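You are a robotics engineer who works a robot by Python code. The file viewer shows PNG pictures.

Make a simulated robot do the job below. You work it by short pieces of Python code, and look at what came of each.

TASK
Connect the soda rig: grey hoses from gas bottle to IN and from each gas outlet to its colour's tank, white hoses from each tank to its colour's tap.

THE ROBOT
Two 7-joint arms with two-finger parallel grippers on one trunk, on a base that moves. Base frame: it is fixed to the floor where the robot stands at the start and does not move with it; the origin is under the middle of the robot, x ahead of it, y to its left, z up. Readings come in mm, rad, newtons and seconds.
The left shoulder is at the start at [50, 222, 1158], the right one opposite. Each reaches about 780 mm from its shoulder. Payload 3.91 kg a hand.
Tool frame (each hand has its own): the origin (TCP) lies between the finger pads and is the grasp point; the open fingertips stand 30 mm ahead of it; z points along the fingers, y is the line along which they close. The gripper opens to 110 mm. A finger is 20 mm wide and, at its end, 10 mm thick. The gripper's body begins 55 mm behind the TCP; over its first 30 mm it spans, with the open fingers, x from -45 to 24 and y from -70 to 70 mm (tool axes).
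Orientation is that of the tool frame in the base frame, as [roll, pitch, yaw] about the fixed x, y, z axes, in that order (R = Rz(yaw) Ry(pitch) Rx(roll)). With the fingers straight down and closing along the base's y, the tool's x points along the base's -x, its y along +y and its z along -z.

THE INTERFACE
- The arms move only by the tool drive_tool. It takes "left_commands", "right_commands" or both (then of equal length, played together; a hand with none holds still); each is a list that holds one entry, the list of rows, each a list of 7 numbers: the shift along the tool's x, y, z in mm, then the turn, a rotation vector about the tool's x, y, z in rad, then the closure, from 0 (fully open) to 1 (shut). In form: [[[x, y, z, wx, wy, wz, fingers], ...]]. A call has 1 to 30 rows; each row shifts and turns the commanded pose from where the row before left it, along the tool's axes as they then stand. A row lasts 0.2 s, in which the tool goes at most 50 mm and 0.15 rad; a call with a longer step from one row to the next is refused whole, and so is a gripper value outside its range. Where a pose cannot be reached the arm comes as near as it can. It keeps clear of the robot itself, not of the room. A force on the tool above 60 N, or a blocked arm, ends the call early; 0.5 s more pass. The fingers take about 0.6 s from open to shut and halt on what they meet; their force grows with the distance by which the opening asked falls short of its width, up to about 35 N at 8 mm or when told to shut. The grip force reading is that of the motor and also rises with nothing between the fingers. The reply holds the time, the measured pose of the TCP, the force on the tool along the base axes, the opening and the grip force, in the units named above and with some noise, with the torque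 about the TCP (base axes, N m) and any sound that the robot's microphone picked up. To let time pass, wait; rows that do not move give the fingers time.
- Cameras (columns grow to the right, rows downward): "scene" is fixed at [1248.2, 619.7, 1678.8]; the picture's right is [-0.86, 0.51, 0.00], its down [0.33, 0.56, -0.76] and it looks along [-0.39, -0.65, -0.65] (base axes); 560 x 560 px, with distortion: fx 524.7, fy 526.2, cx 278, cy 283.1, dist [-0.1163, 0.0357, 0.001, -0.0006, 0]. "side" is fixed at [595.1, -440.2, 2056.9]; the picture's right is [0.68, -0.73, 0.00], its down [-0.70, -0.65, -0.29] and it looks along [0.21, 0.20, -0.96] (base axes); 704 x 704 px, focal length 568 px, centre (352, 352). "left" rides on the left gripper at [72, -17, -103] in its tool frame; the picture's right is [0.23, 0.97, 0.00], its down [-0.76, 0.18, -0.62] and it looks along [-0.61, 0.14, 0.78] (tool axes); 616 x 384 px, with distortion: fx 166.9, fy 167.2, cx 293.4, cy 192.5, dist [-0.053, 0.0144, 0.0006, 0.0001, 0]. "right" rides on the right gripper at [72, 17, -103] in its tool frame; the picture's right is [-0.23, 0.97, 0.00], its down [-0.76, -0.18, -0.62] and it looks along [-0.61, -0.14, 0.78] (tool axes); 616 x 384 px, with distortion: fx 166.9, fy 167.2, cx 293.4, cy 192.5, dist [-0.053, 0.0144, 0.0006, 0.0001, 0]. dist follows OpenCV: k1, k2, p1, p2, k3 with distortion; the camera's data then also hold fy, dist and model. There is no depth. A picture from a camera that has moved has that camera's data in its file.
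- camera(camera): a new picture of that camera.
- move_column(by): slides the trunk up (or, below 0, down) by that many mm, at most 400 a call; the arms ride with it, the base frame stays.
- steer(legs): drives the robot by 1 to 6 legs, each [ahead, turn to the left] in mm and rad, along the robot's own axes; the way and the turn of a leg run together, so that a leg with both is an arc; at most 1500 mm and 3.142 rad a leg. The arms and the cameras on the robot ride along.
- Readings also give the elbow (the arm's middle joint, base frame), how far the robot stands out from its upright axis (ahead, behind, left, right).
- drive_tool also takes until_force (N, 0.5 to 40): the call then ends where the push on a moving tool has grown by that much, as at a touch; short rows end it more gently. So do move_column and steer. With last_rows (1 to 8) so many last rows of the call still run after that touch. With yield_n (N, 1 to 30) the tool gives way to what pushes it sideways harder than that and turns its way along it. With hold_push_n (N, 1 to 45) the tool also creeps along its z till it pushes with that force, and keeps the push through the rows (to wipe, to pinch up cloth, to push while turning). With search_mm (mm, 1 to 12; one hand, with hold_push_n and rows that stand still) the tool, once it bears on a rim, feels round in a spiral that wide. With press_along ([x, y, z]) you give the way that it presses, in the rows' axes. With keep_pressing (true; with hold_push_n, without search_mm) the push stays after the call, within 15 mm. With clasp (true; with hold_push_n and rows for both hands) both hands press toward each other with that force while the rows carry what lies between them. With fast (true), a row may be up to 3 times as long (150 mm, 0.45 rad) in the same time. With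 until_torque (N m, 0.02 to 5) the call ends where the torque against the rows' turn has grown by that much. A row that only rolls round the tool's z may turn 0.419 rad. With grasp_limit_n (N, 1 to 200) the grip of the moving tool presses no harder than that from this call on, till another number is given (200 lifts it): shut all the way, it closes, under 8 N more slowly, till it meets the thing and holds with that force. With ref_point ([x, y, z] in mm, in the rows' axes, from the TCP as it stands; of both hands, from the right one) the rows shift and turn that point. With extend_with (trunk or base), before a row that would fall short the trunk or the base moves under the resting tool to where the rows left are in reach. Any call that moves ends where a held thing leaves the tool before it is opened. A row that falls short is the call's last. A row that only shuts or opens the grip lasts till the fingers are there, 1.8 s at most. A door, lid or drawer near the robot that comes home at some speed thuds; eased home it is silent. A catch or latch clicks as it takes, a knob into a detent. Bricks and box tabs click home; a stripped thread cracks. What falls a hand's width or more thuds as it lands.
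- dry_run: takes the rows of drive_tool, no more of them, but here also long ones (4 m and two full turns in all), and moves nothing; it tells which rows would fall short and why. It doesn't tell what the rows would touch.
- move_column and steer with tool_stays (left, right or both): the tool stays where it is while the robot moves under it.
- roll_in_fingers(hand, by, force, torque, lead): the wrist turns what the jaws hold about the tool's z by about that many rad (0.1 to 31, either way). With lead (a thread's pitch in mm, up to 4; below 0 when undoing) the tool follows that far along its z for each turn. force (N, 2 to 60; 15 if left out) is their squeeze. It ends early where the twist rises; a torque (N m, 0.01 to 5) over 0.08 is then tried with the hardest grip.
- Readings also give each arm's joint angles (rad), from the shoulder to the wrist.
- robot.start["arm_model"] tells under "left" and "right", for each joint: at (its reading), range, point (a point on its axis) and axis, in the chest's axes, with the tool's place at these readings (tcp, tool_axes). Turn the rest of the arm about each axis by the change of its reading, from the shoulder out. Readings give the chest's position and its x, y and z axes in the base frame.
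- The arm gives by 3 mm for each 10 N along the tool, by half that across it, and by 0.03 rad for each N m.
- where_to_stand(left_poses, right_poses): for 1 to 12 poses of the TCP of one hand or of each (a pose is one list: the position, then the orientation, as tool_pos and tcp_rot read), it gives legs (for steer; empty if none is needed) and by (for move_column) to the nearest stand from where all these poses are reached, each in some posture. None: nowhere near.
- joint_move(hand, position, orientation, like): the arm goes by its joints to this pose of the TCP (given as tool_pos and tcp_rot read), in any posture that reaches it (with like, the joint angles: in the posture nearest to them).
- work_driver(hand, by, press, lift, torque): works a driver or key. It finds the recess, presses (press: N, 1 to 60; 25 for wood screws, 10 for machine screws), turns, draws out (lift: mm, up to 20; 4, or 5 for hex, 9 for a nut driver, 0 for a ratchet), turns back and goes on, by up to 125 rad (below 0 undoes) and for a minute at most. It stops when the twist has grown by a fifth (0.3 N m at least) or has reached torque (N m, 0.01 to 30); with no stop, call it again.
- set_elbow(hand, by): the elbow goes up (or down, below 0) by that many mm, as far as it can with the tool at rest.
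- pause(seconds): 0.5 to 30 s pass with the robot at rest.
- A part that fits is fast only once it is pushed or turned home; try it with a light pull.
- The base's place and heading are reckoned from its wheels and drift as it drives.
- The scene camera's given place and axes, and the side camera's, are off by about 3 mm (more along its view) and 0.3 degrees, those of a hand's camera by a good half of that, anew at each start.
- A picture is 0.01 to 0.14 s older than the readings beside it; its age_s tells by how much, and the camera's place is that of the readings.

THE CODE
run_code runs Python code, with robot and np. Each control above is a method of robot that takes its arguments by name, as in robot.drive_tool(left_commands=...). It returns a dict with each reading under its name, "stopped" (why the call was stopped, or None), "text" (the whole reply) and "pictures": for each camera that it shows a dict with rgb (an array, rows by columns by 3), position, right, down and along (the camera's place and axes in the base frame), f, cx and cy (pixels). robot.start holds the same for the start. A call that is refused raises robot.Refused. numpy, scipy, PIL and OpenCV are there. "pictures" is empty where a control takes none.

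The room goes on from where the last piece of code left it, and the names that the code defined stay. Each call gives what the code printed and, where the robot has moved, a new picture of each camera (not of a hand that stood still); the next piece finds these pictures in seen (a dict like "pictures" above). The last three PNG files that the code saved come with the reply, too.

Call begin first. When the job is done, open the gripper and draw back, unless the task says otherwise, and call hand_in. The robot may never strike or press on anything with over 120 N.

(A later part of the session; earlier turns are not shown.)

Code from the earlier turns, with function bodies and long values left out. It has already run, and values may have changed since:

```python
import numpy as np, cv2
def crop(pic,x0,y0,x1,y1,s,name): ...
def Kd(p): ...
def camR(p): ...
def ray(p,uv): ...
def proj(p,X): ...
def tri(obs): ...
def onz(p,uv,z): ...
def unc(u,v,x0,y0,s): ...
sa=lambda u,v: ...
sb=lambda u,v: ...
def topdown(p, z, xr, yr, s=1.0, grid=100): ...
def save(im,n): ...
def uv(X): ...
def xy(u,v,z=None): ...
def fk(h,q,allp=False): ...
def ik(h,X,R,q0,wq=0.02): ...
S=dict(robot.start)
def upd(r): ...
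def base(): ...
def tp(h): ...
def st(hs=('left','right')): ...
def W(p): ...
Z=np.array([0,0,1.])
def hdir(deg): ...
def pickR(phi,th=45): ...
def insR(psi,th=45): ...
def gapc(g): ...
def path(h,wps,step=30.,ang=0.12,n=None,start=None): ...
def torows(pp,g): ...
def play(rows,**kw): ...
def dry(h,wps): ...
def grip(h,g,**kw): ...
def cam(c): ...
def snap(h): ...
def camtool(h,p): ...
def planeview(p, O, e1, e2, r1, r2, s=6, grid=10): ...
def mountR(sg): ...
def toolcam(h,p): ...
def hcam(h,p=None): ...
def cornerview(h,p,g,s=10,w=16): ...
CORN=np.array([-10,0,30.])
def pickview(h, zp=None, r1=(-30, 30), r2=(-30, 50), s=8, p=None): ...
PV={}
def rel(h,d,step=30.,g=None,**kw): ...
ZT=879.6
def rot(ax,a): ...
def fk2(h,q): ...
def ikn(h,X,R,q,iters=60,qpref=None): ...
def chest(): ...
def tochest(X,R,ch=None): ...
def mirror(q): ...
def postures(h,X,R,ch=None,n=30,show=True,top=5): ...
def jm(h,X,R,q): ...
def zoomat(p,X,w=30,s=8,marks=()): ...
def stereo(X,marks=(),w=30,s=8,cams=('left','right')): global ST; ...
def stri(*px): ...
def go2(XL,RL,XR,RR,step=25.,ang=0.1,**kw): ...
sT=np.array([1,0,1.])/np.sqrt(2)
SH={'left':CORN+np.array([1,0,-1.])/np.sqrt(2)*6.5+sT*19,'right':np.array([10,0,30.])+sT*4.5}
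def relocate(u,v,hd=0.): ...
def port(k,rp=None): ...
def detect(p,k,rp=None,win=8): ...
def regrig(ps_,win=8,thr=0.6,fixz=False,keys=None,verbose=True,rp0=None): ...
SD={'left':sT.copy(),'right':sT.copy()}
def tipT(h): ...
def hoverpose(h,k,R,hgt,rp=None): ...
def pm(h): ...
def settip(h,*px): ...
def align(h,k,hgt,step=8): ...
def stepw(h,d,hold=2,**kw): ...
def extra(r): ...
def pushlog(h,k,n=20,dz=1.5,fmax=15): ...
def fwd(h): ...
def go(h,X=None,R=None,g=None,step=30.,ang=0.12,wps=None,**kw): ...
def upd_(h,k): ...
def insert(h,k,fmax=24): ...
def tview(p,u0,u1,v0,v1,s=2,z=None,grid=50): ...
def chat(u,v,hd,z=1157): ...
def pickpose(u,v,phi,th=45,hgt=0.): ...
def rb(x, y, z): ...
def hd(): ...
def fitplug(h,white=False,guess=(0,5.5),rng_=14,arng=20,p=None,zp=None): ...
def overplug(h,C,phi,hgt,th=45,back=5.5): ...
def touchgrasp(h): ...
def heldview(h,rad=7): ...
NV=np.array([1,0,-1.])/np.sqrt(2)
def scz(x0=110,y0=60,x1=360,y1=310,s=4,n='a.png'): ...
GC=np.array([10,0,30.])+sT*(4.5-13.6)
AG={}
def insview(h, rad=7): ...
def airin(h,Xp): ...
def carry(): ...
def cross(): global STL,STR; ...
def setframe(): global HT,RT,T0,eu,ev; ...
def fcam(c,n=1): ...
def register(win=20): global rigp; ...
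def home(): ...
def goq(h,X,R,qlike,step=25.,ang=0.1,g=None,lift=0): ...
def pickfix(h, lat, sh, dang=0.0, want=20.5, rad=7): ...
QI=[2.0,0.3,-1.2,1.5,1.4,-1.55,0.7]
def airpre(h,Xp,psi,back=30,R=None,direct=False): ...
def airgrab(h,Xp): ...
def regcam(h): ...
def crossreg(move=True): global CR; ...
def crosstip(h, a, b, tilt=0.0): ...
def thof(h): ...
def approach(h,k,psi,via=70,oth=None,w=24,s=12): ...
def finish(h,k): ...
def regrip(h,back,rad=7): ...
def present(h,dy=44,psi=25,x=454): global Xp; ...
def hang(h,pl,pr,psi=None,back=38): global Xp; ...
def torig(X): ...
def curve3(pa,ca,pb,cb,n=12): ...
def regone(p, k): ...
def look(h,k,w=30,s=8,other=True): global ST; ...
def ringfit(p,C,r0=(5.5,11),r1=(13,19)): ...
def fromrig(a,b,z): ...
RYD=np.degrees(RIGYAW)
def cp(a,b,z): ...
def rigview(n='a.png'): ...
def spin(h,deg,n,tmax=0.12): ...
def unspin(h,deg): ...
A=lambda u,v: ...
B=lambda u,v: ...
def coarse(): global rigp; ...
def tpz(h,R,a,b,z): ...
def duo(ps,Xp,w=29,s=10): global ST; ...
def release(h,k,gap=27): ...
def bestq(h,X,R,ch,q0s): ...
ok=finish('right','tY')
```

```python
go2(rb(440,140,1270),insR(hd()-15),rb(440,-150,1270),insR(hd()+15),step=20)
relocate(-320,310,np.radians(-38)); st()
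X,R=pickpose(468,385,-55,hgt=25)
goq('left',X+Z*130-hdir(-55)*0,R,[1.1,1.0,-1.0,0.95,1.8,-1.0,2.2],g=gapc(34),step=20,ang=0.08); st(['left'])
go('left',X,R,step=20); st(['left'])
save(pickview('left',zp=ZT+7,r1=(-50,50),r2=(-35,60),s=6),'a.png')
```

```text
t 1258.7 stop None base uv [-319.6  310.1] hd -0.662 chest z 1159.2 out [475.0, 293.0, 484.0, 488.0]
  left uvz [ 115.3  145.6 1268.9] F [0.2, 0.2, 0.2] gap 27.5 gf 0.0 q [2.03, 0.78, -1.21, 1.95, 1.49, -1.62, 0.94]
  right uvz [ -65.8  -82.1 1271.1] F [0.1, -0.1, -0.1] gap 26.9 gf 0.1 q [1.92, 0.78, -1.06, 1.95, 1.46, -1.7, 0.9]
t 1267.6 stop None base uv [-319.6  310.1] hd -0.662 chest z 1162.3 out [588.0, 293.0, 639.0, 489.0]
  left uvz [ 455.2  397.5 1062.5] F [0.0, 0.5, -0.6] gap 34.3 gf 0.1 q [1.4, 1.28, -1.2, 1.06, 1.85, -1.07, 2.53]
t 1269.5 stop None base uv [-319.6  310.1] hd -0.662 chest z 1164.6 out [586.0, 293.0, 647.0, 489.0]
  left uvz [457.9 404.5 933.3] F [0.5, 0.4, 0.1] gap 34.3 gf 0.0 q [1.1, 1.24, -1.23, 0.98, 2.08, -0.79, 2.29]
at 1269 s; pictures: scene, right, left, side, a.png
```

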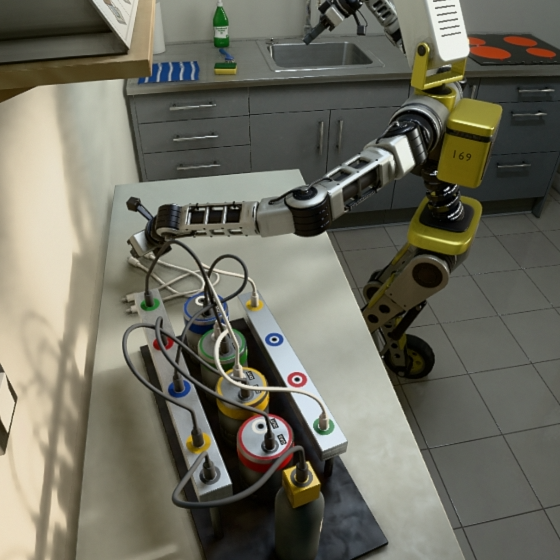

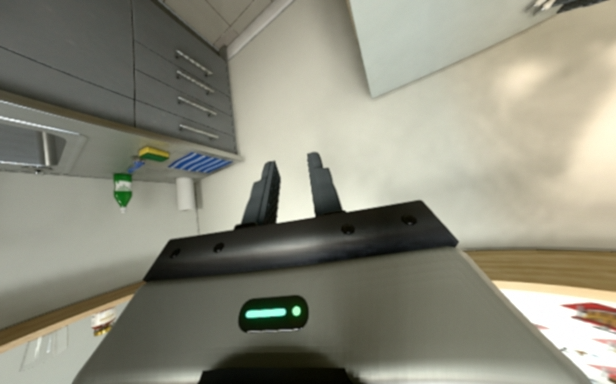

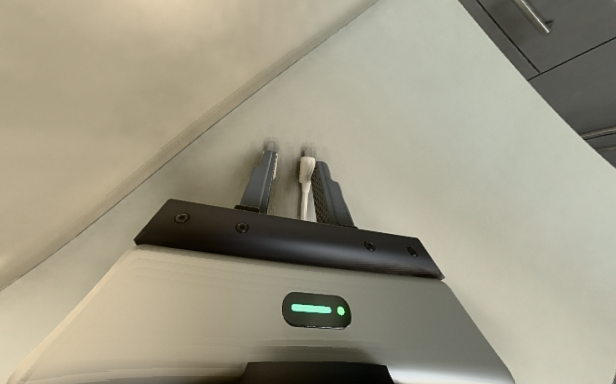

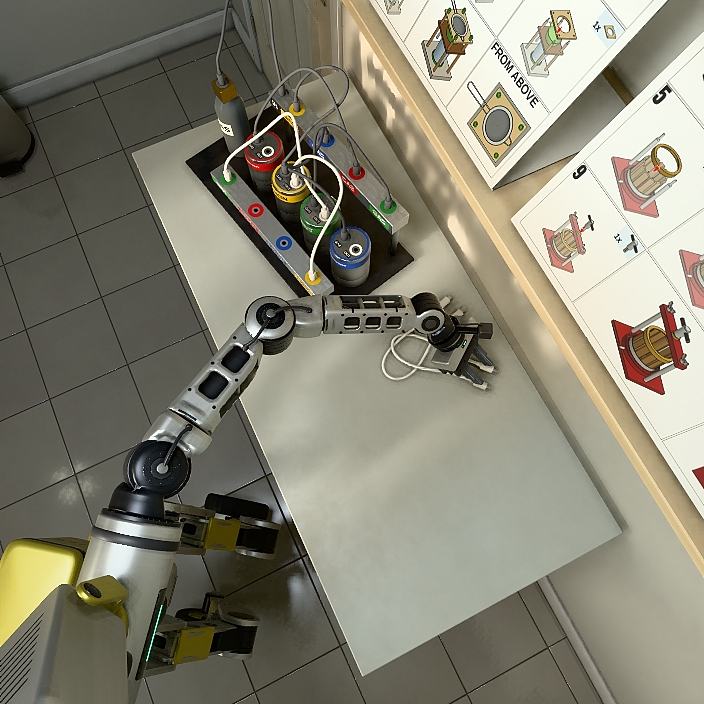

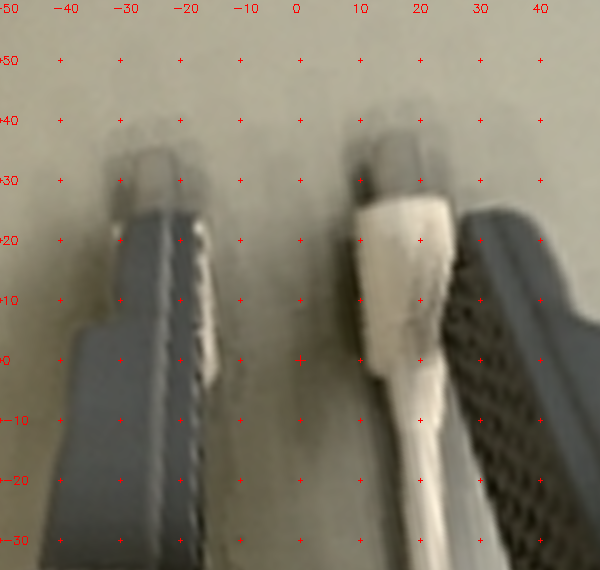

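```python
O,e1,sd=PV['left']; rel('left',e1*17+sd*5,step=10)
pickfix('left',17,27,4.5,want=21.3,rad=7); st(['left'])
```

```text
touch corner z 878.7 [-0.2, 0.0, 0.8]
gap 13.5 [-0.1, -0.5, 0.2]
t 1276.1 stop None base uv [-319.6  310.1] hd -0.662 chest z 1164.6 out [582.0, 293.0, 613.0, 489.0]
  left uvz [444.4 389.6 938.9] F [0.2, 0.3, -1.0] gap 13.5 gf 35.0 q [1.11, 1.3, -1.27, 1.17, 1.91, -0.68, 2.57]
at 1276 s; pictures: scene, left, side, a.png
```

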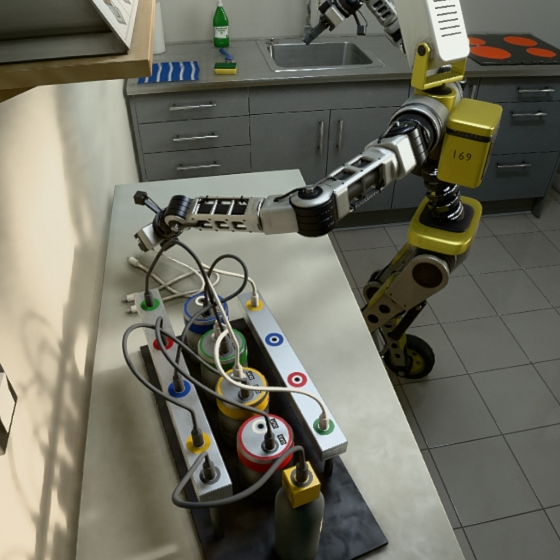

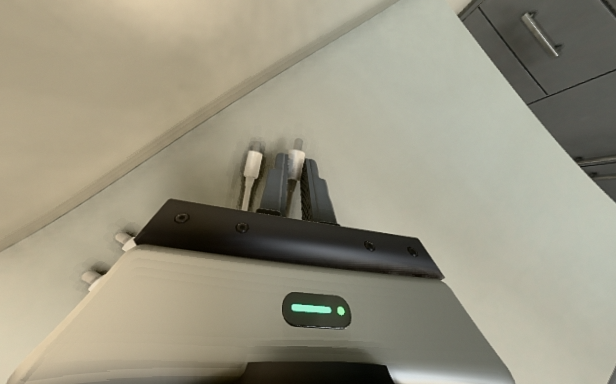

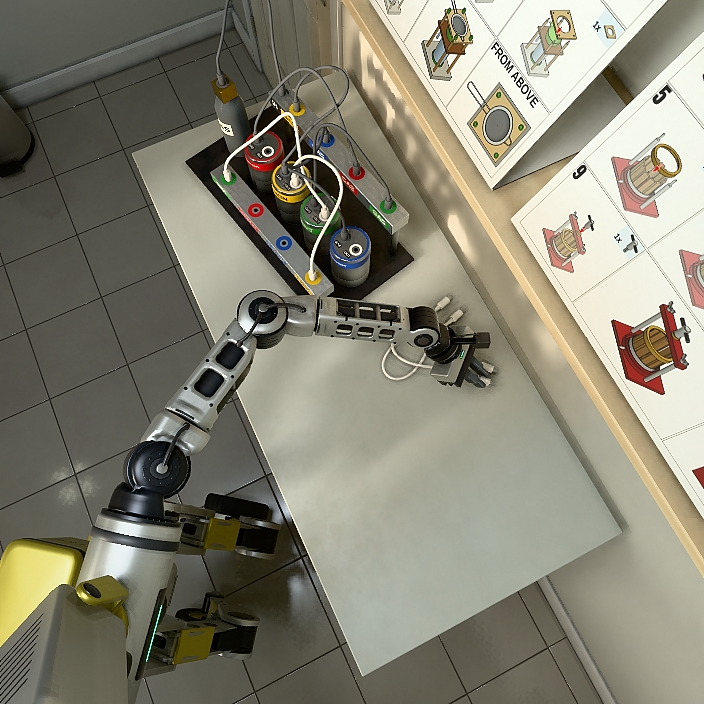

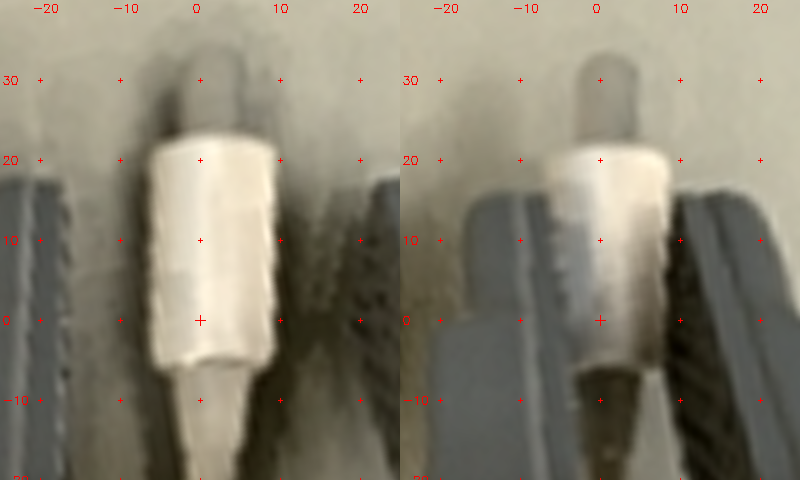

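```python
SH['left']=CORN+NV*6.5+sT*(22.2-1.8); SD['left']=sT.copy()
R=pickR(-75)
go('left',W([400,340,1020]),R,step=8)
go('left',W([340,290,1080]),pickR(-90),step=8); st(['left'])
save(tview(fcam('side',3),200,570,220,680,2),'a.png'); scz(100,130,330,360,4,'b.png')
```

```text
t 1282.5 stop None base uv [-319.6  310.1] hd -0.662 chest z 1162.9 out [560.0, 293.0, 559.0, 489.0]
  left uvz [ 339.1  291.5 1080.4] F [0.5, -0.1, -1.1] gap 13.5 gf 35.2 q [1.4, 1.24, -1.15, 1.33, 2.04, -1.27, 2.28]
at 1283 s; pictures: scene, left, side, a.png, b.png
```

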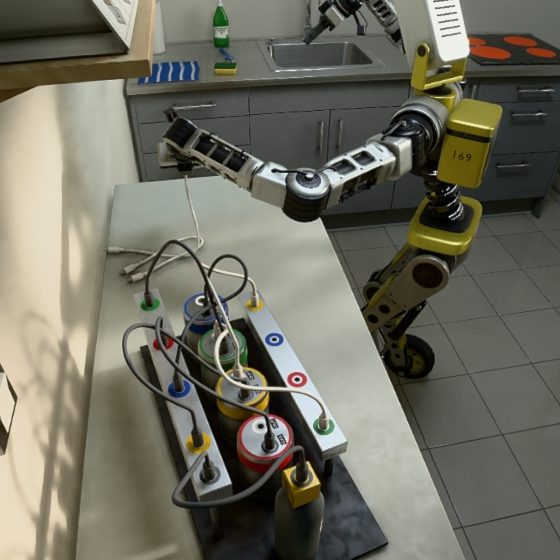

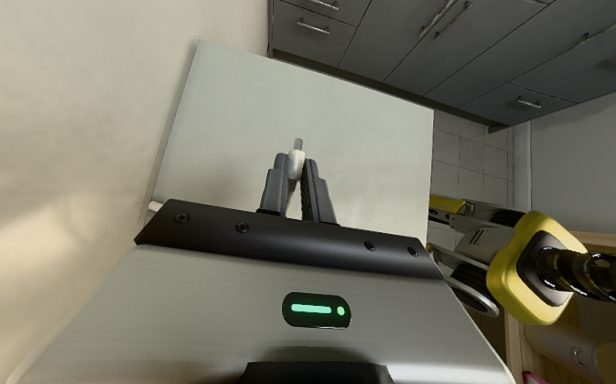

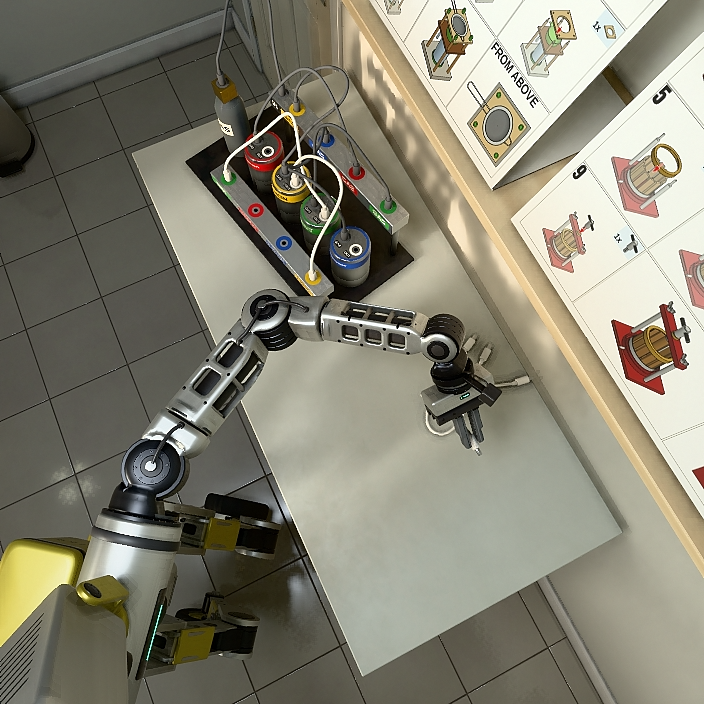

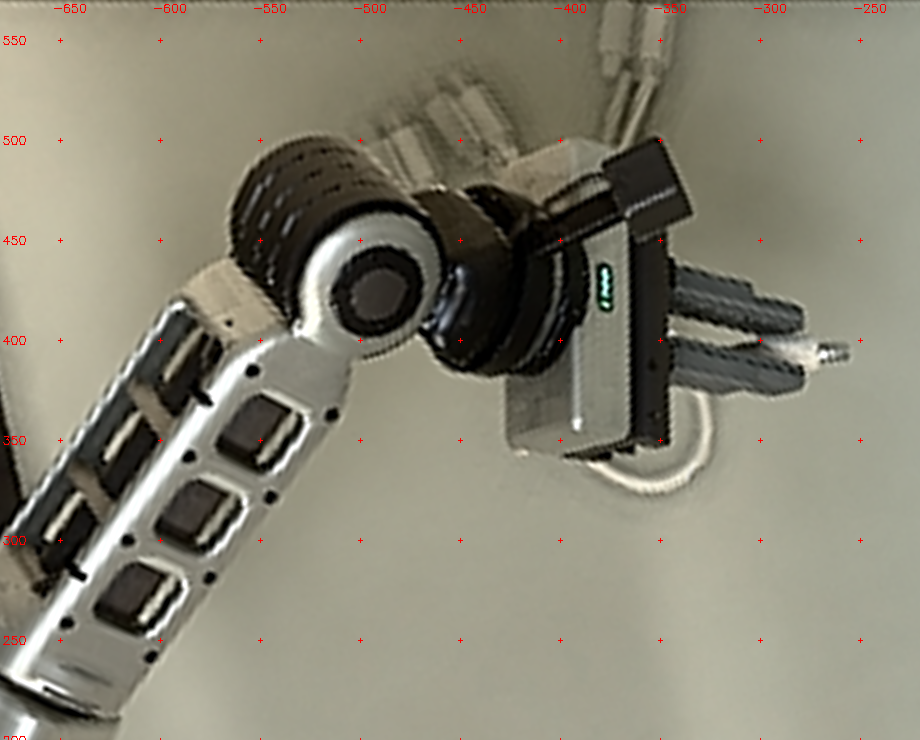

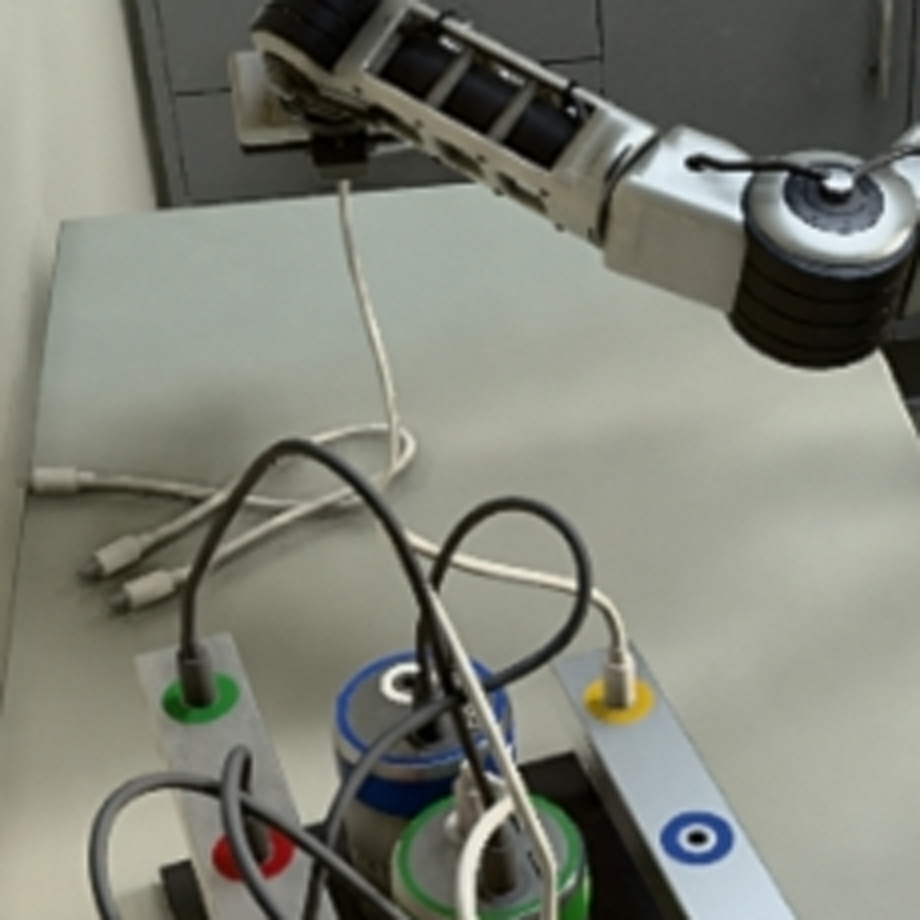

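```python
go('left',W([260,290,1130]),pickR(-100),step=7)
upd(robot.pause(seconds=1)); a=cam('scene')['rgb'][130:330,100:300].copy()
go('left',W([220,290,1200]),pickR(-105),step=7); upd(robot.pause(seconds=1)); st(['left'])
b=cam('scene')['rgb'][130:330,100:300].copy()
save(cv2.resize(np.hstack([a,b]),None,fx=3.5,fy=3.5,interpolation=cv2.INTER_CUBIC),'b.png')
```

```text
t 1291.7 stop None base uv [-319.6  310.1] hd -0.662 chest z 1162.9 out [477.0, 293.0, 564.0, 489.0]
  left uvz [ 218.8  290.7 1200.3] F [-1.0, 0.7, -0.5] gap 13.5 gf 35.1 q [1.58, 1.28, -0.99, 1.62, 2.15, -1.56, 2.48]
at 1292 s; pictures: scene, left, side, b.png
```

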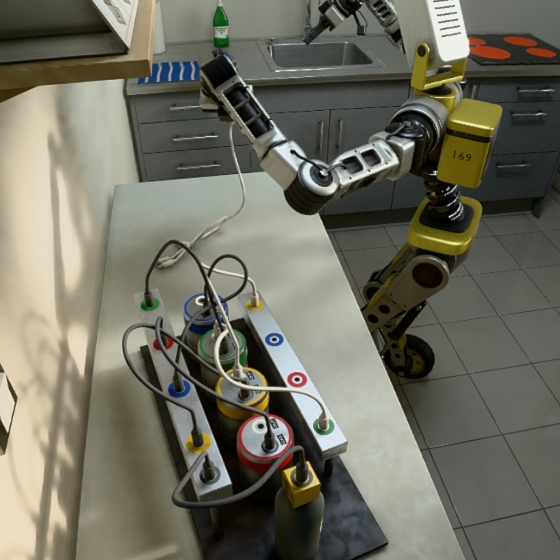

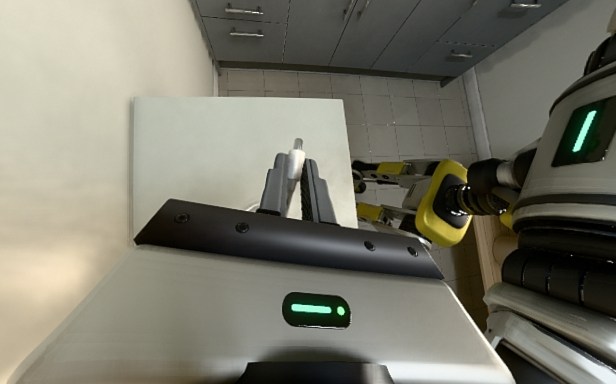

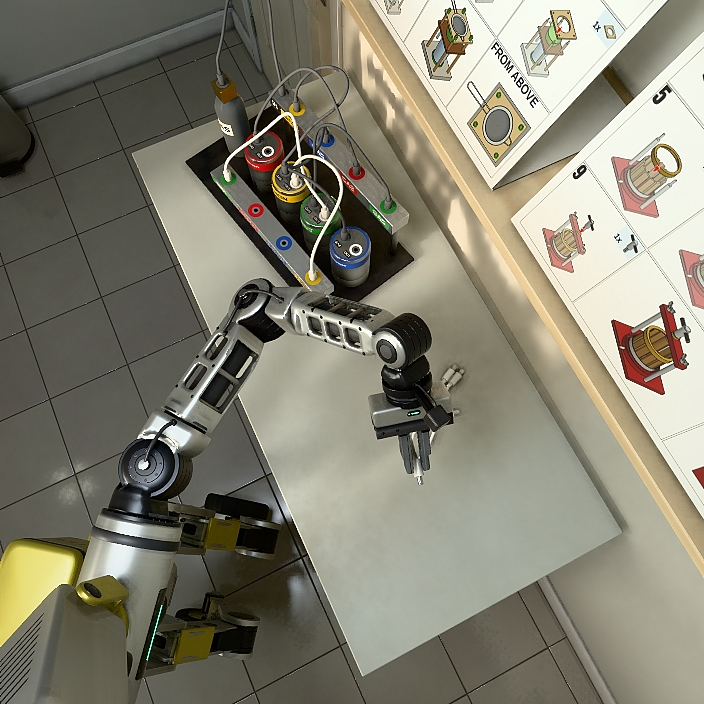

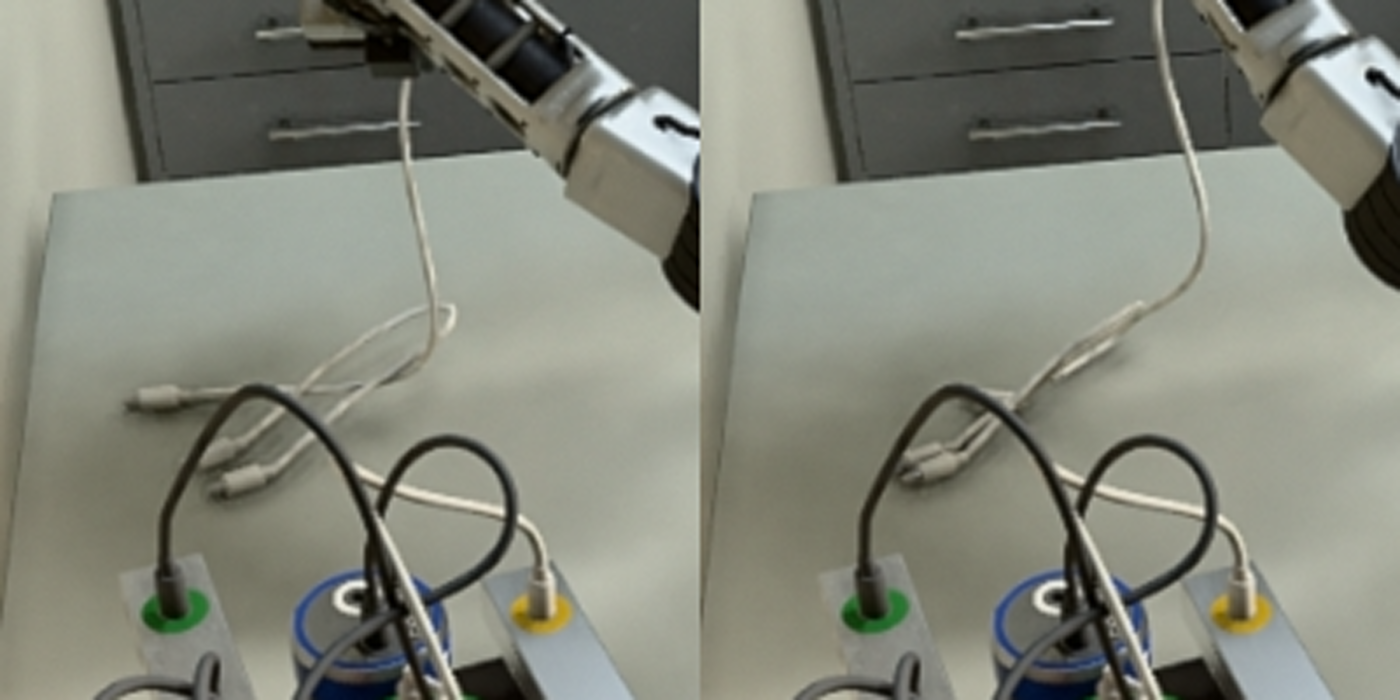

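```python
goq('left',W([130,230,1210]),pickR(-105),S['left_joint angles'],step=6); upd(robot.pause(seconds=1)); st(['left'])
a=cam('scene')['rgb'][130:330,100:300].copy()
save(cv2.resize(a,None,fx=4.5,fy=4.5,interpolation=cv2.INTER_CUBIC),'b.png')
save(tview(fcam('side',3),120,520,200,560,2),'a.png')
```

```text
t 1297.9 stop None base uv [-319.6  310.1] hd -0.662 chest z 1166.9 out [473.0, 293.0, 564.0, 490.0]
  left uvz [ 130.9  229.3 1209.1] F [-0.1, 0.0, 0.3] gap 13.5 gf 34.5 q [1.62, 1.22, -0.99, 1.92, 2.1, -1.41, 2.82]
at 1298 s; pictures: scene, left, side, b.png, a.png
```

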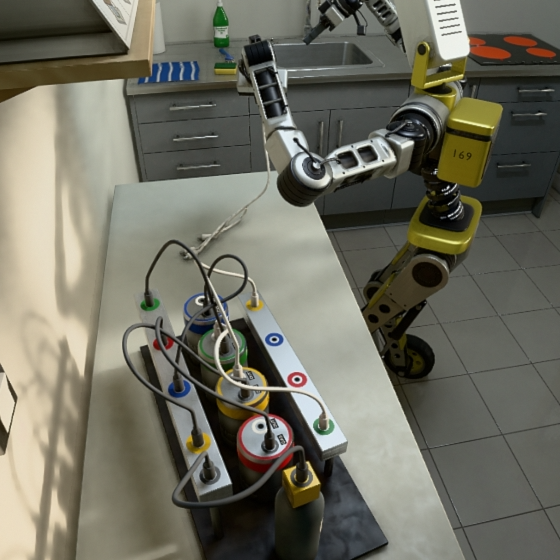

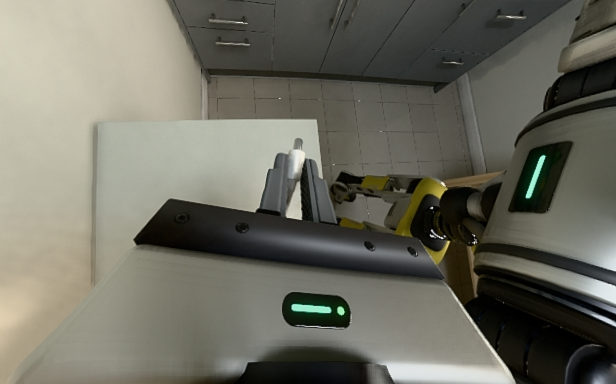

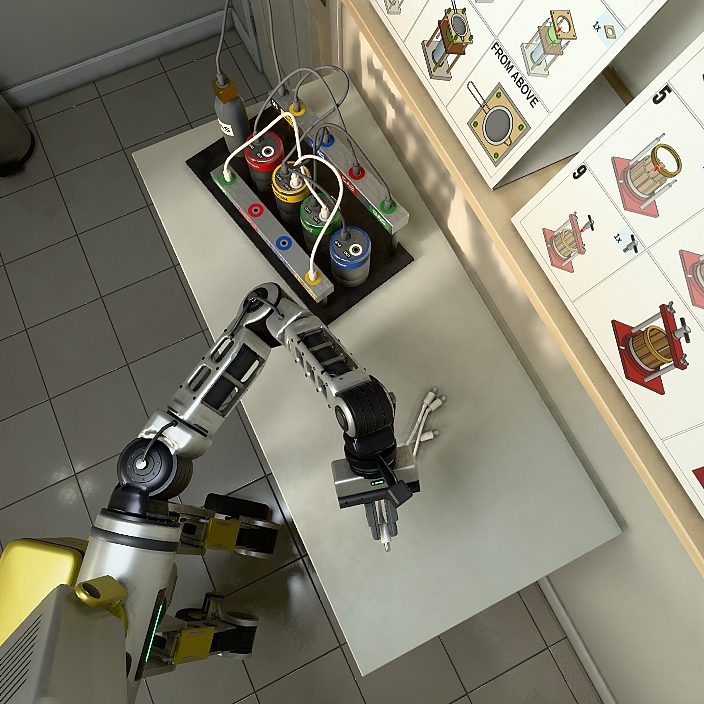

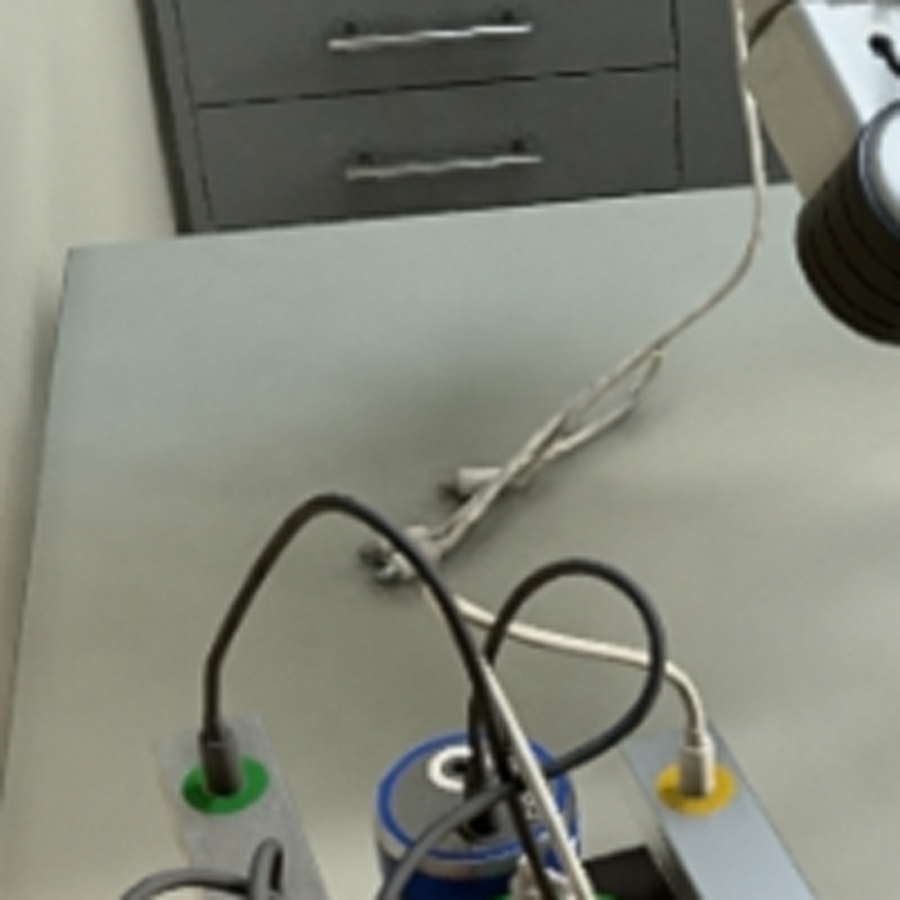

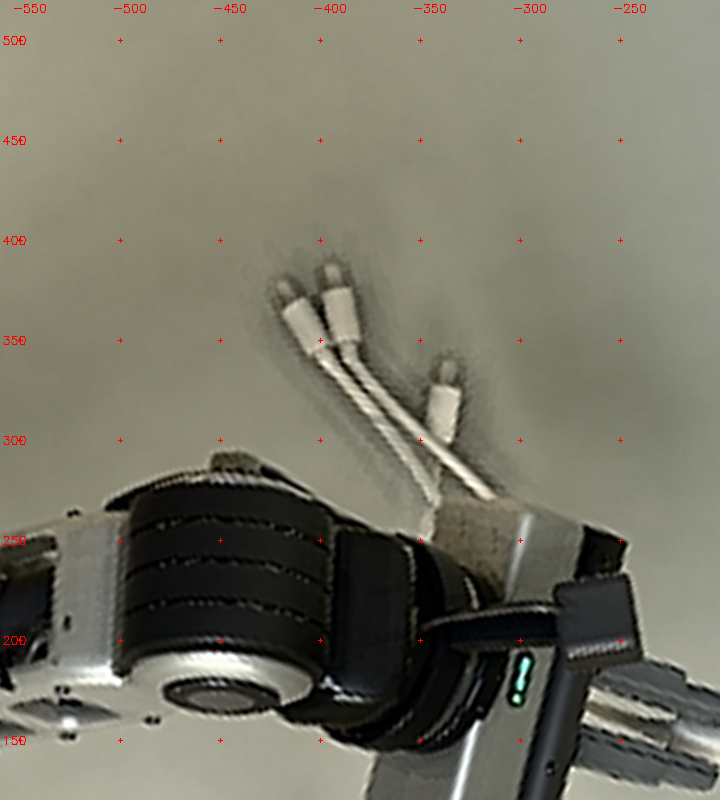

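```python
goq('left',W([170,260,1240]),insR(hd()-20),QI,step=6,ang=0.04); upd(robot.pause(seconds=2)); st(['left'])
a=cam('scene')['rgb'][110:310,130:330].copy()
save(cv2.resize(a,None,fx=4.5,fy=4.5,interpolation=cv2.INTER_CUBIC),'b.png')
save(tview(fcam('side',3),120,520,160,520,2),'a.png')
```

```text
t 1315.5 stop None base uv [-319.6  310.1] hd -0.662 chest z 1166.6 out [473.0, 293.0, 566.0, 490.0]
  left uvz [ 169.1  260.1 1241.9] F [-0.4, 0.1, -0.3] gap 13.6 gf 35.0 q [1.67, 1.21, -0.86, 2.09, 1.61, -1.58, 0.55]
at 1317 s; pictures: scene, left, side, b.png, a.png
```

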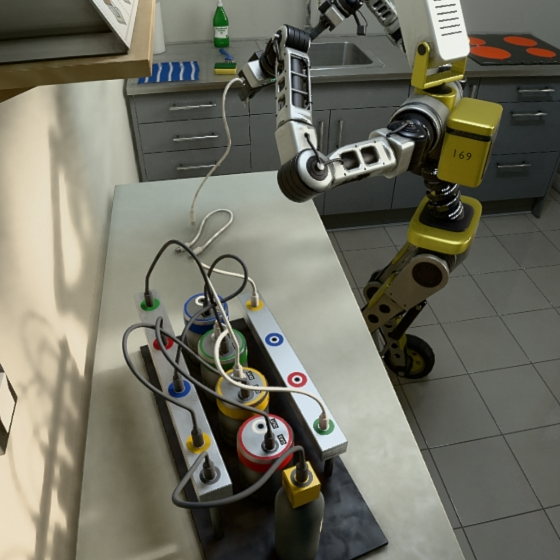

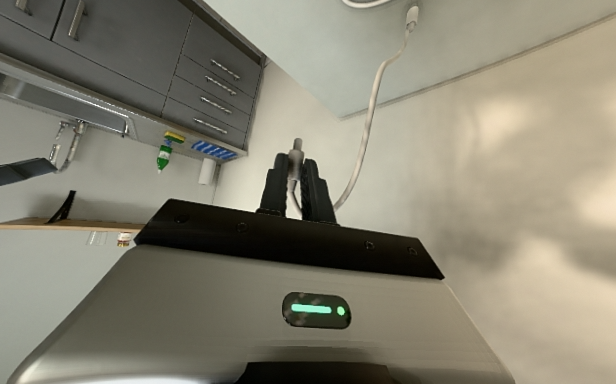

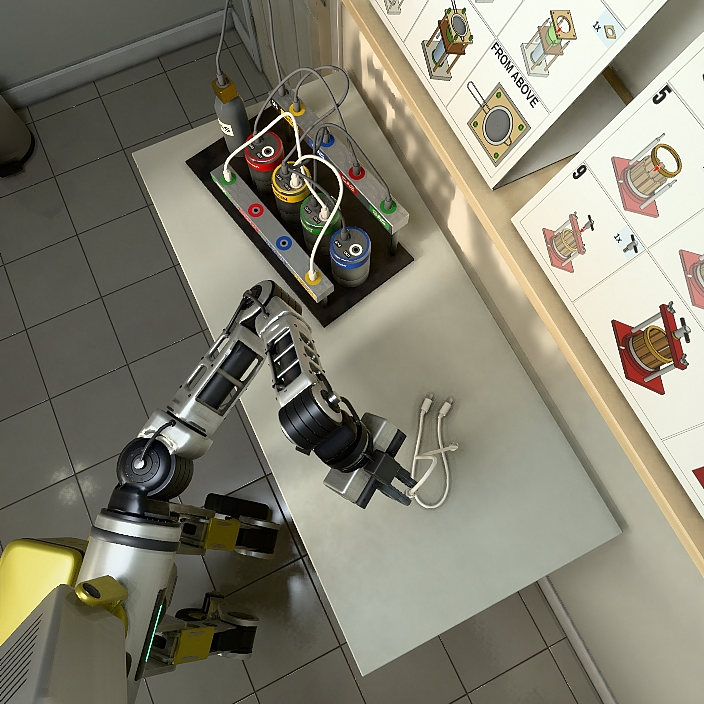

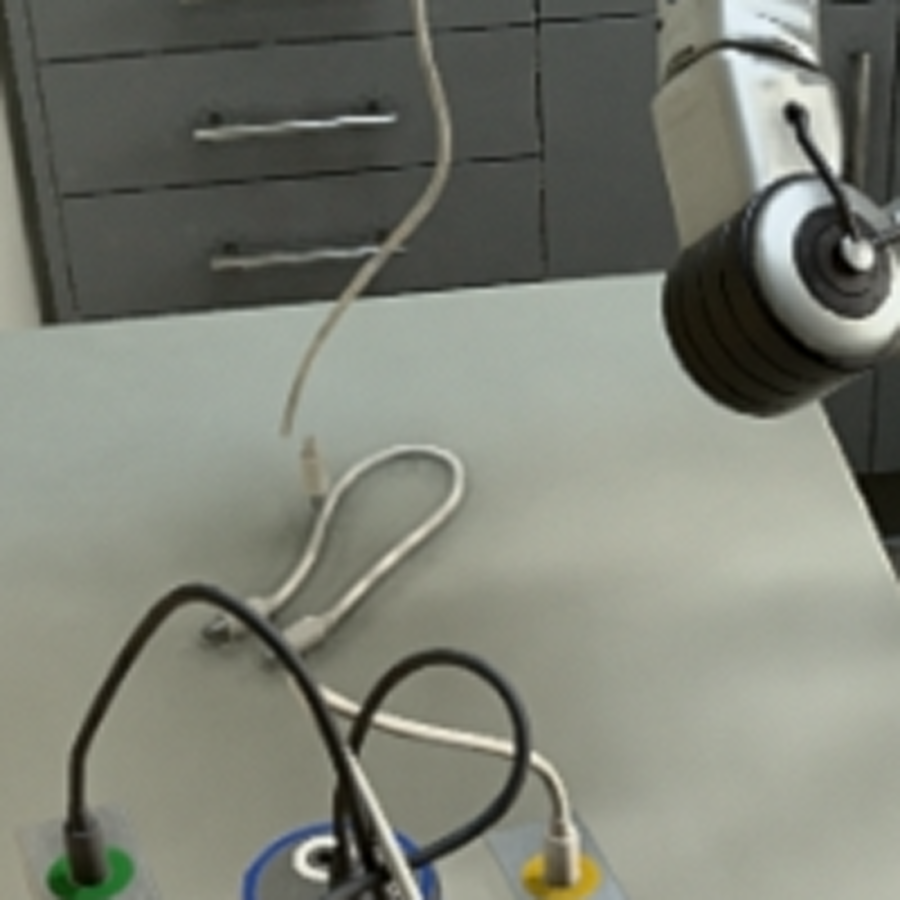

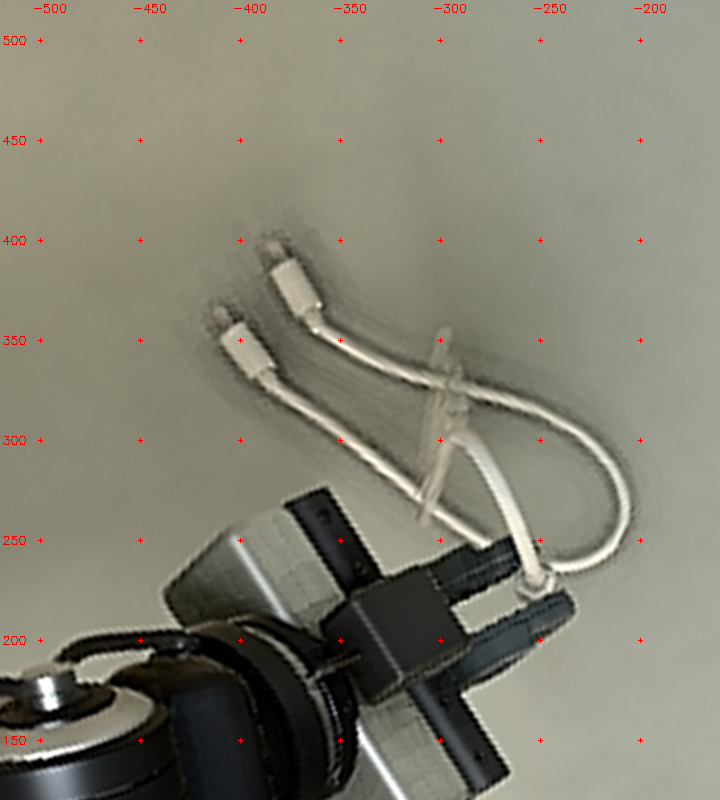

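```python
go('left',rb(450,60,1385),insR(hd()-25),step=8)
go('right',rb(430,-140,1100),insR(hd()+30),g=gapc(50),step=15)
upd(robot.pause(seconds=20)); st()
scz(150,0,400,250,3,'a.png')
```

```text
t 1350.9 stop None base uv [-319.6  310.1] hd -0.662 chest z 1158.5 out [480.0, 293.0, 392.0, 532.0]
  left uvz [  72.2   80.4 1383.7] F [0.8, 0.7, 0.1] gap 13.6 gf 34.8 q [2.11, 0.39, -0.99, 1.45, 1.48, -1.79, 0.69]
  right uvz [ -67.6  -64.5 1100. ] F [-0.8, 0.7, -0.7] gap 49.6 gf 0.1 q [1.5, 1.03, -1.18, 2.31, 1.22, -1.27, 0.79]
at 1351 s; pictures: scene, right, left, side, a.png
```

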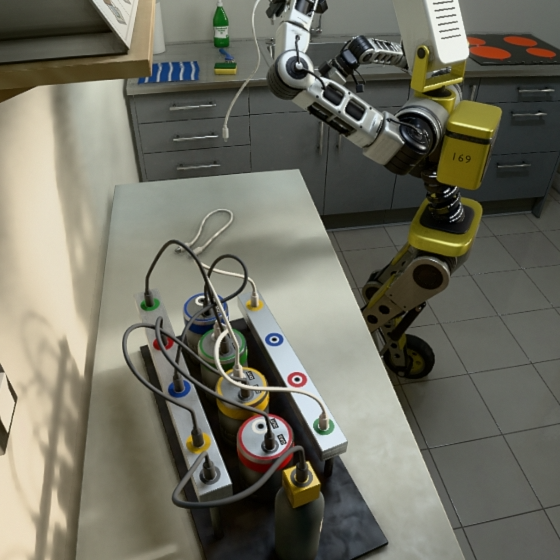

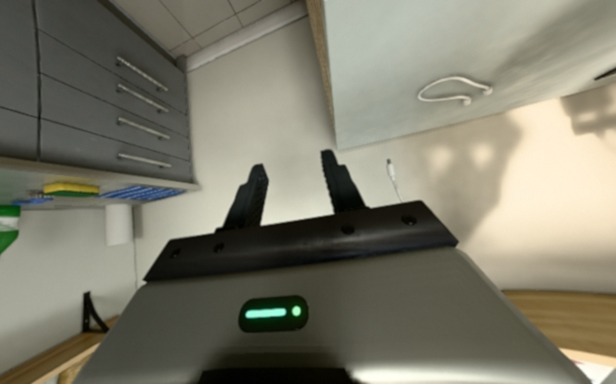

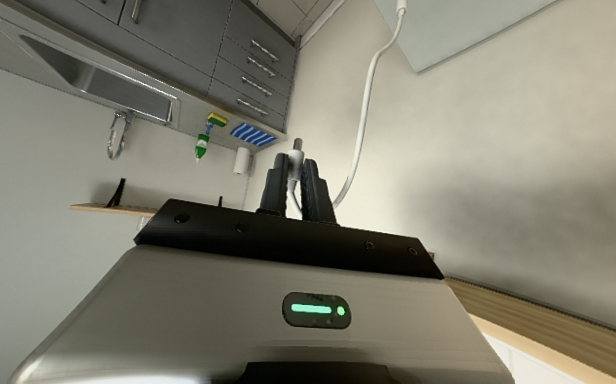

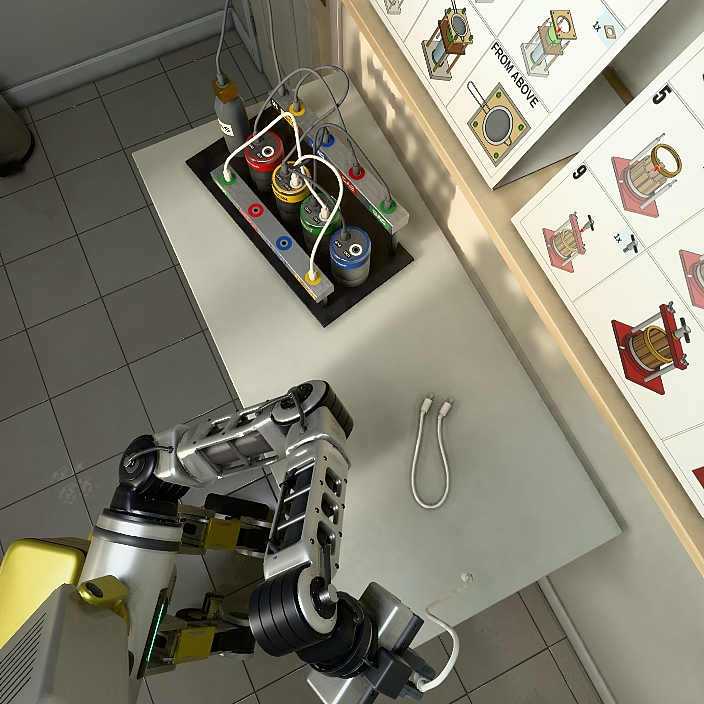

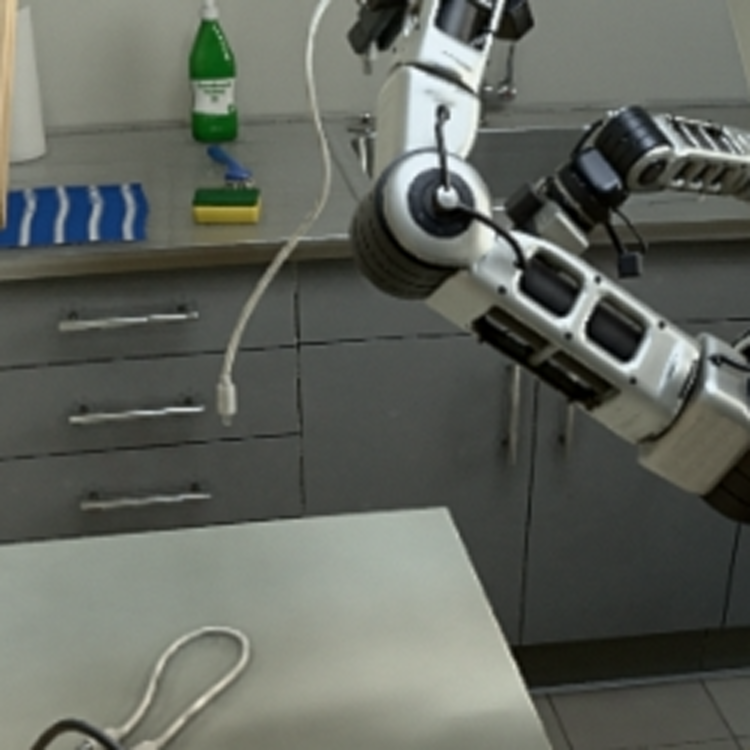

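```python
p0=hcam('right')
Xp,e=tri([(hcam('left'),(402,5)),(p0,(391,171))]); print(uv(Xp),e)
b=base(); print('rel',rot([0,0,1],-b[2])@(Xp-np.r_[b[:2],0]))
psi=hd()+38; R=insR(psi); AG['right']=R; Xg=Xp-R@GC
o=bestq('right',Xg,R,chest(),[QI,S['right_joint angles']]); print(o)
```

```text
[ 218.4   82.8 1065.4] [np.float64(0.6248964912722285), np.float64(0.6248964912719991)]
rel [ 564.1  151.3 1065.4]
(np.float64(0.4117152090409721), array([ 1.6,  0. , -1.4,  1.3,  1.1, -1.1,  0.7]), array([  64.9, -570.4, 1177.2]))
at 1355 s; pictures: none, as the robot has not moved
```

```python
go('right',wps=[(Xg-hdir(psi)*120,R),(Xg-hdir(psi)*45,R)],step=15); upd(robot.pause(seconds=1))
save(duo([p0,hcam('right'),hcam('left')],Xp,w=26,s=9),'a.png'); st()
```

```text
t 1363.9 stop None base uv [-319.6  310.1] hd -0.662 chest z 1155.3 out [559.0, 293.0, 391.0, 298.0]
  left uvz [  72.    80.9 1384.7] F [-0.5, 0.1, -0.3] gap 13.6 gf 34.9 q [2.12, 0.38, -0.99, 1.44, 1.48, -1.79, 0.68]
  right uvz [ 159.1   82.3 1083.9] F [-0.6, -0.5, 0.0] gap 49.6 gf 0.1 q [1.56, 0.12, -1.35, 1.54, 1.01, -1.22, 0.79]
at 1364 s; pictures: scene, right, side, a.png
```

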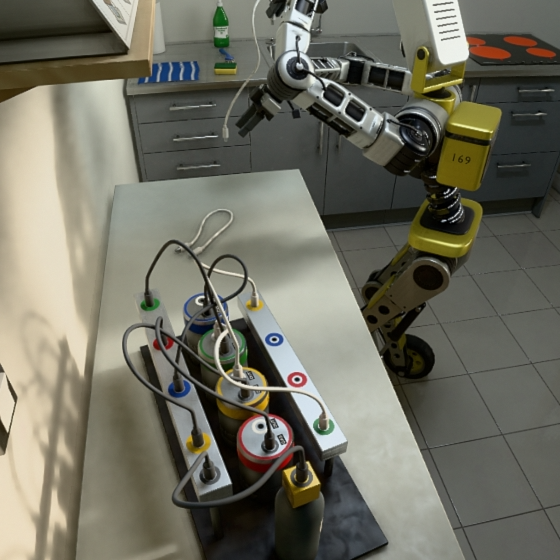

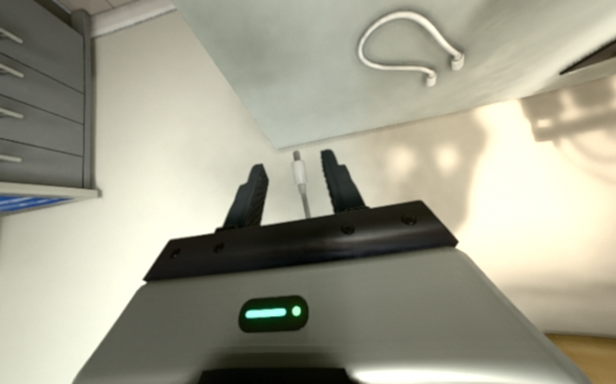

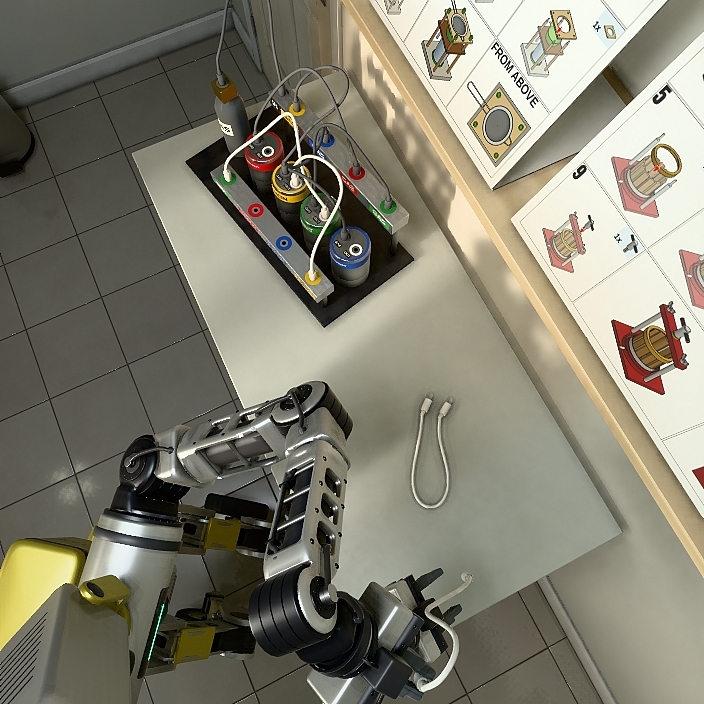

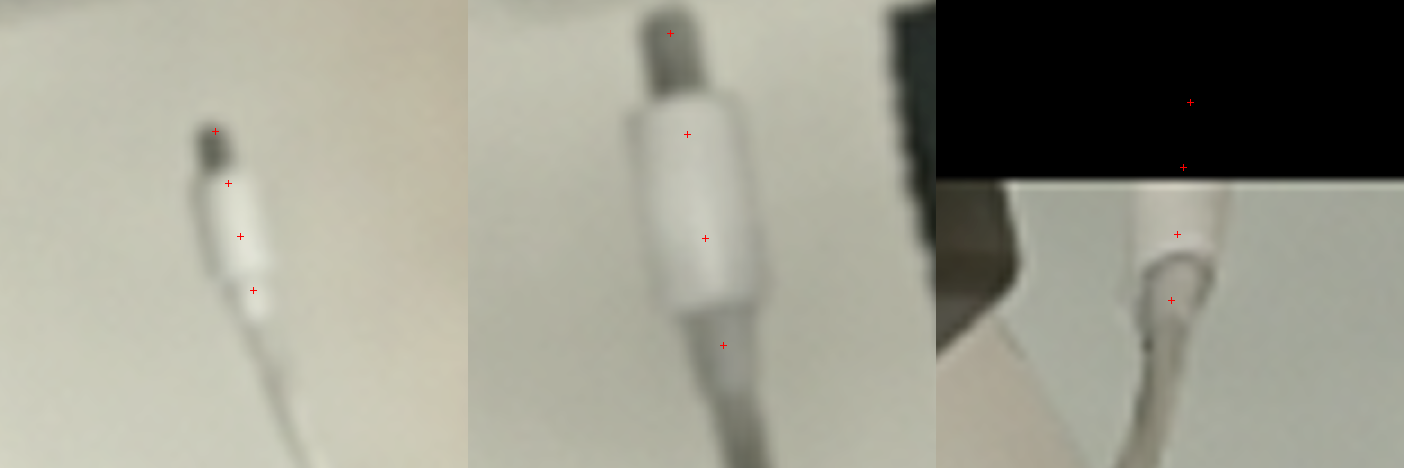

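```python
Xb,e3=stri((246,277),(716,305),(1173,283)); Xb2,e4=stri((716,305),(1173,283)); Xt,e2=stri((209,122),(666,8)); Xc,e1=stri((233,225),(698,203)); Xb3,e5=stri((246,277),(716,305))
print(uv(Xb),np.round(e3,1),uv(Xb2),uv(Xb3),uv(Xc),uv(Xt))
ax=(Xt-Xb3)/np.linalg.norm(Xt-Xb3); hh=hdir(psi); print('axis fwd %.2f left %.2f'%(ax@hh,ax@np.cross(Z,hh)))
Xp=Xb2-Z*13.4
airgrab('right',Xp); st()
```

```text
[ 219.2   82.5 1074.6] [0.9 0.8 0.1] [ 219.6   82.5 1073.8] [ 219.6   82.5 1074.6] [ 219.5   82.3 1061.3] [ 219.6   82.5 1035. ]
axis fwd -0.00 left 0.00
gap 13.2
t 1371.2 stop None base uv [-319.6  310.1] hd -0.662 chest z 1155.3 out [586.0, 293.0, 391.0, 293.0]
  left uvz [  72.    80.9 1384.7] F [-0.5, 0.3, -0.2] gap 13.6 gf 34.8 q [2.12, 0.38, -0.99, 1.44, 1.48, -1.79, 0.68]
  right uvz [ 207.5   81.7 1079.9] F [-1.2, 0.4, 0.3] gap 13.2 gf 34.8 q [1.55, -0.0, -1.34, 1.29, 1.03, -1.14, 0.66]
at 1372 s; pictures: scene, right, side, b.png
```

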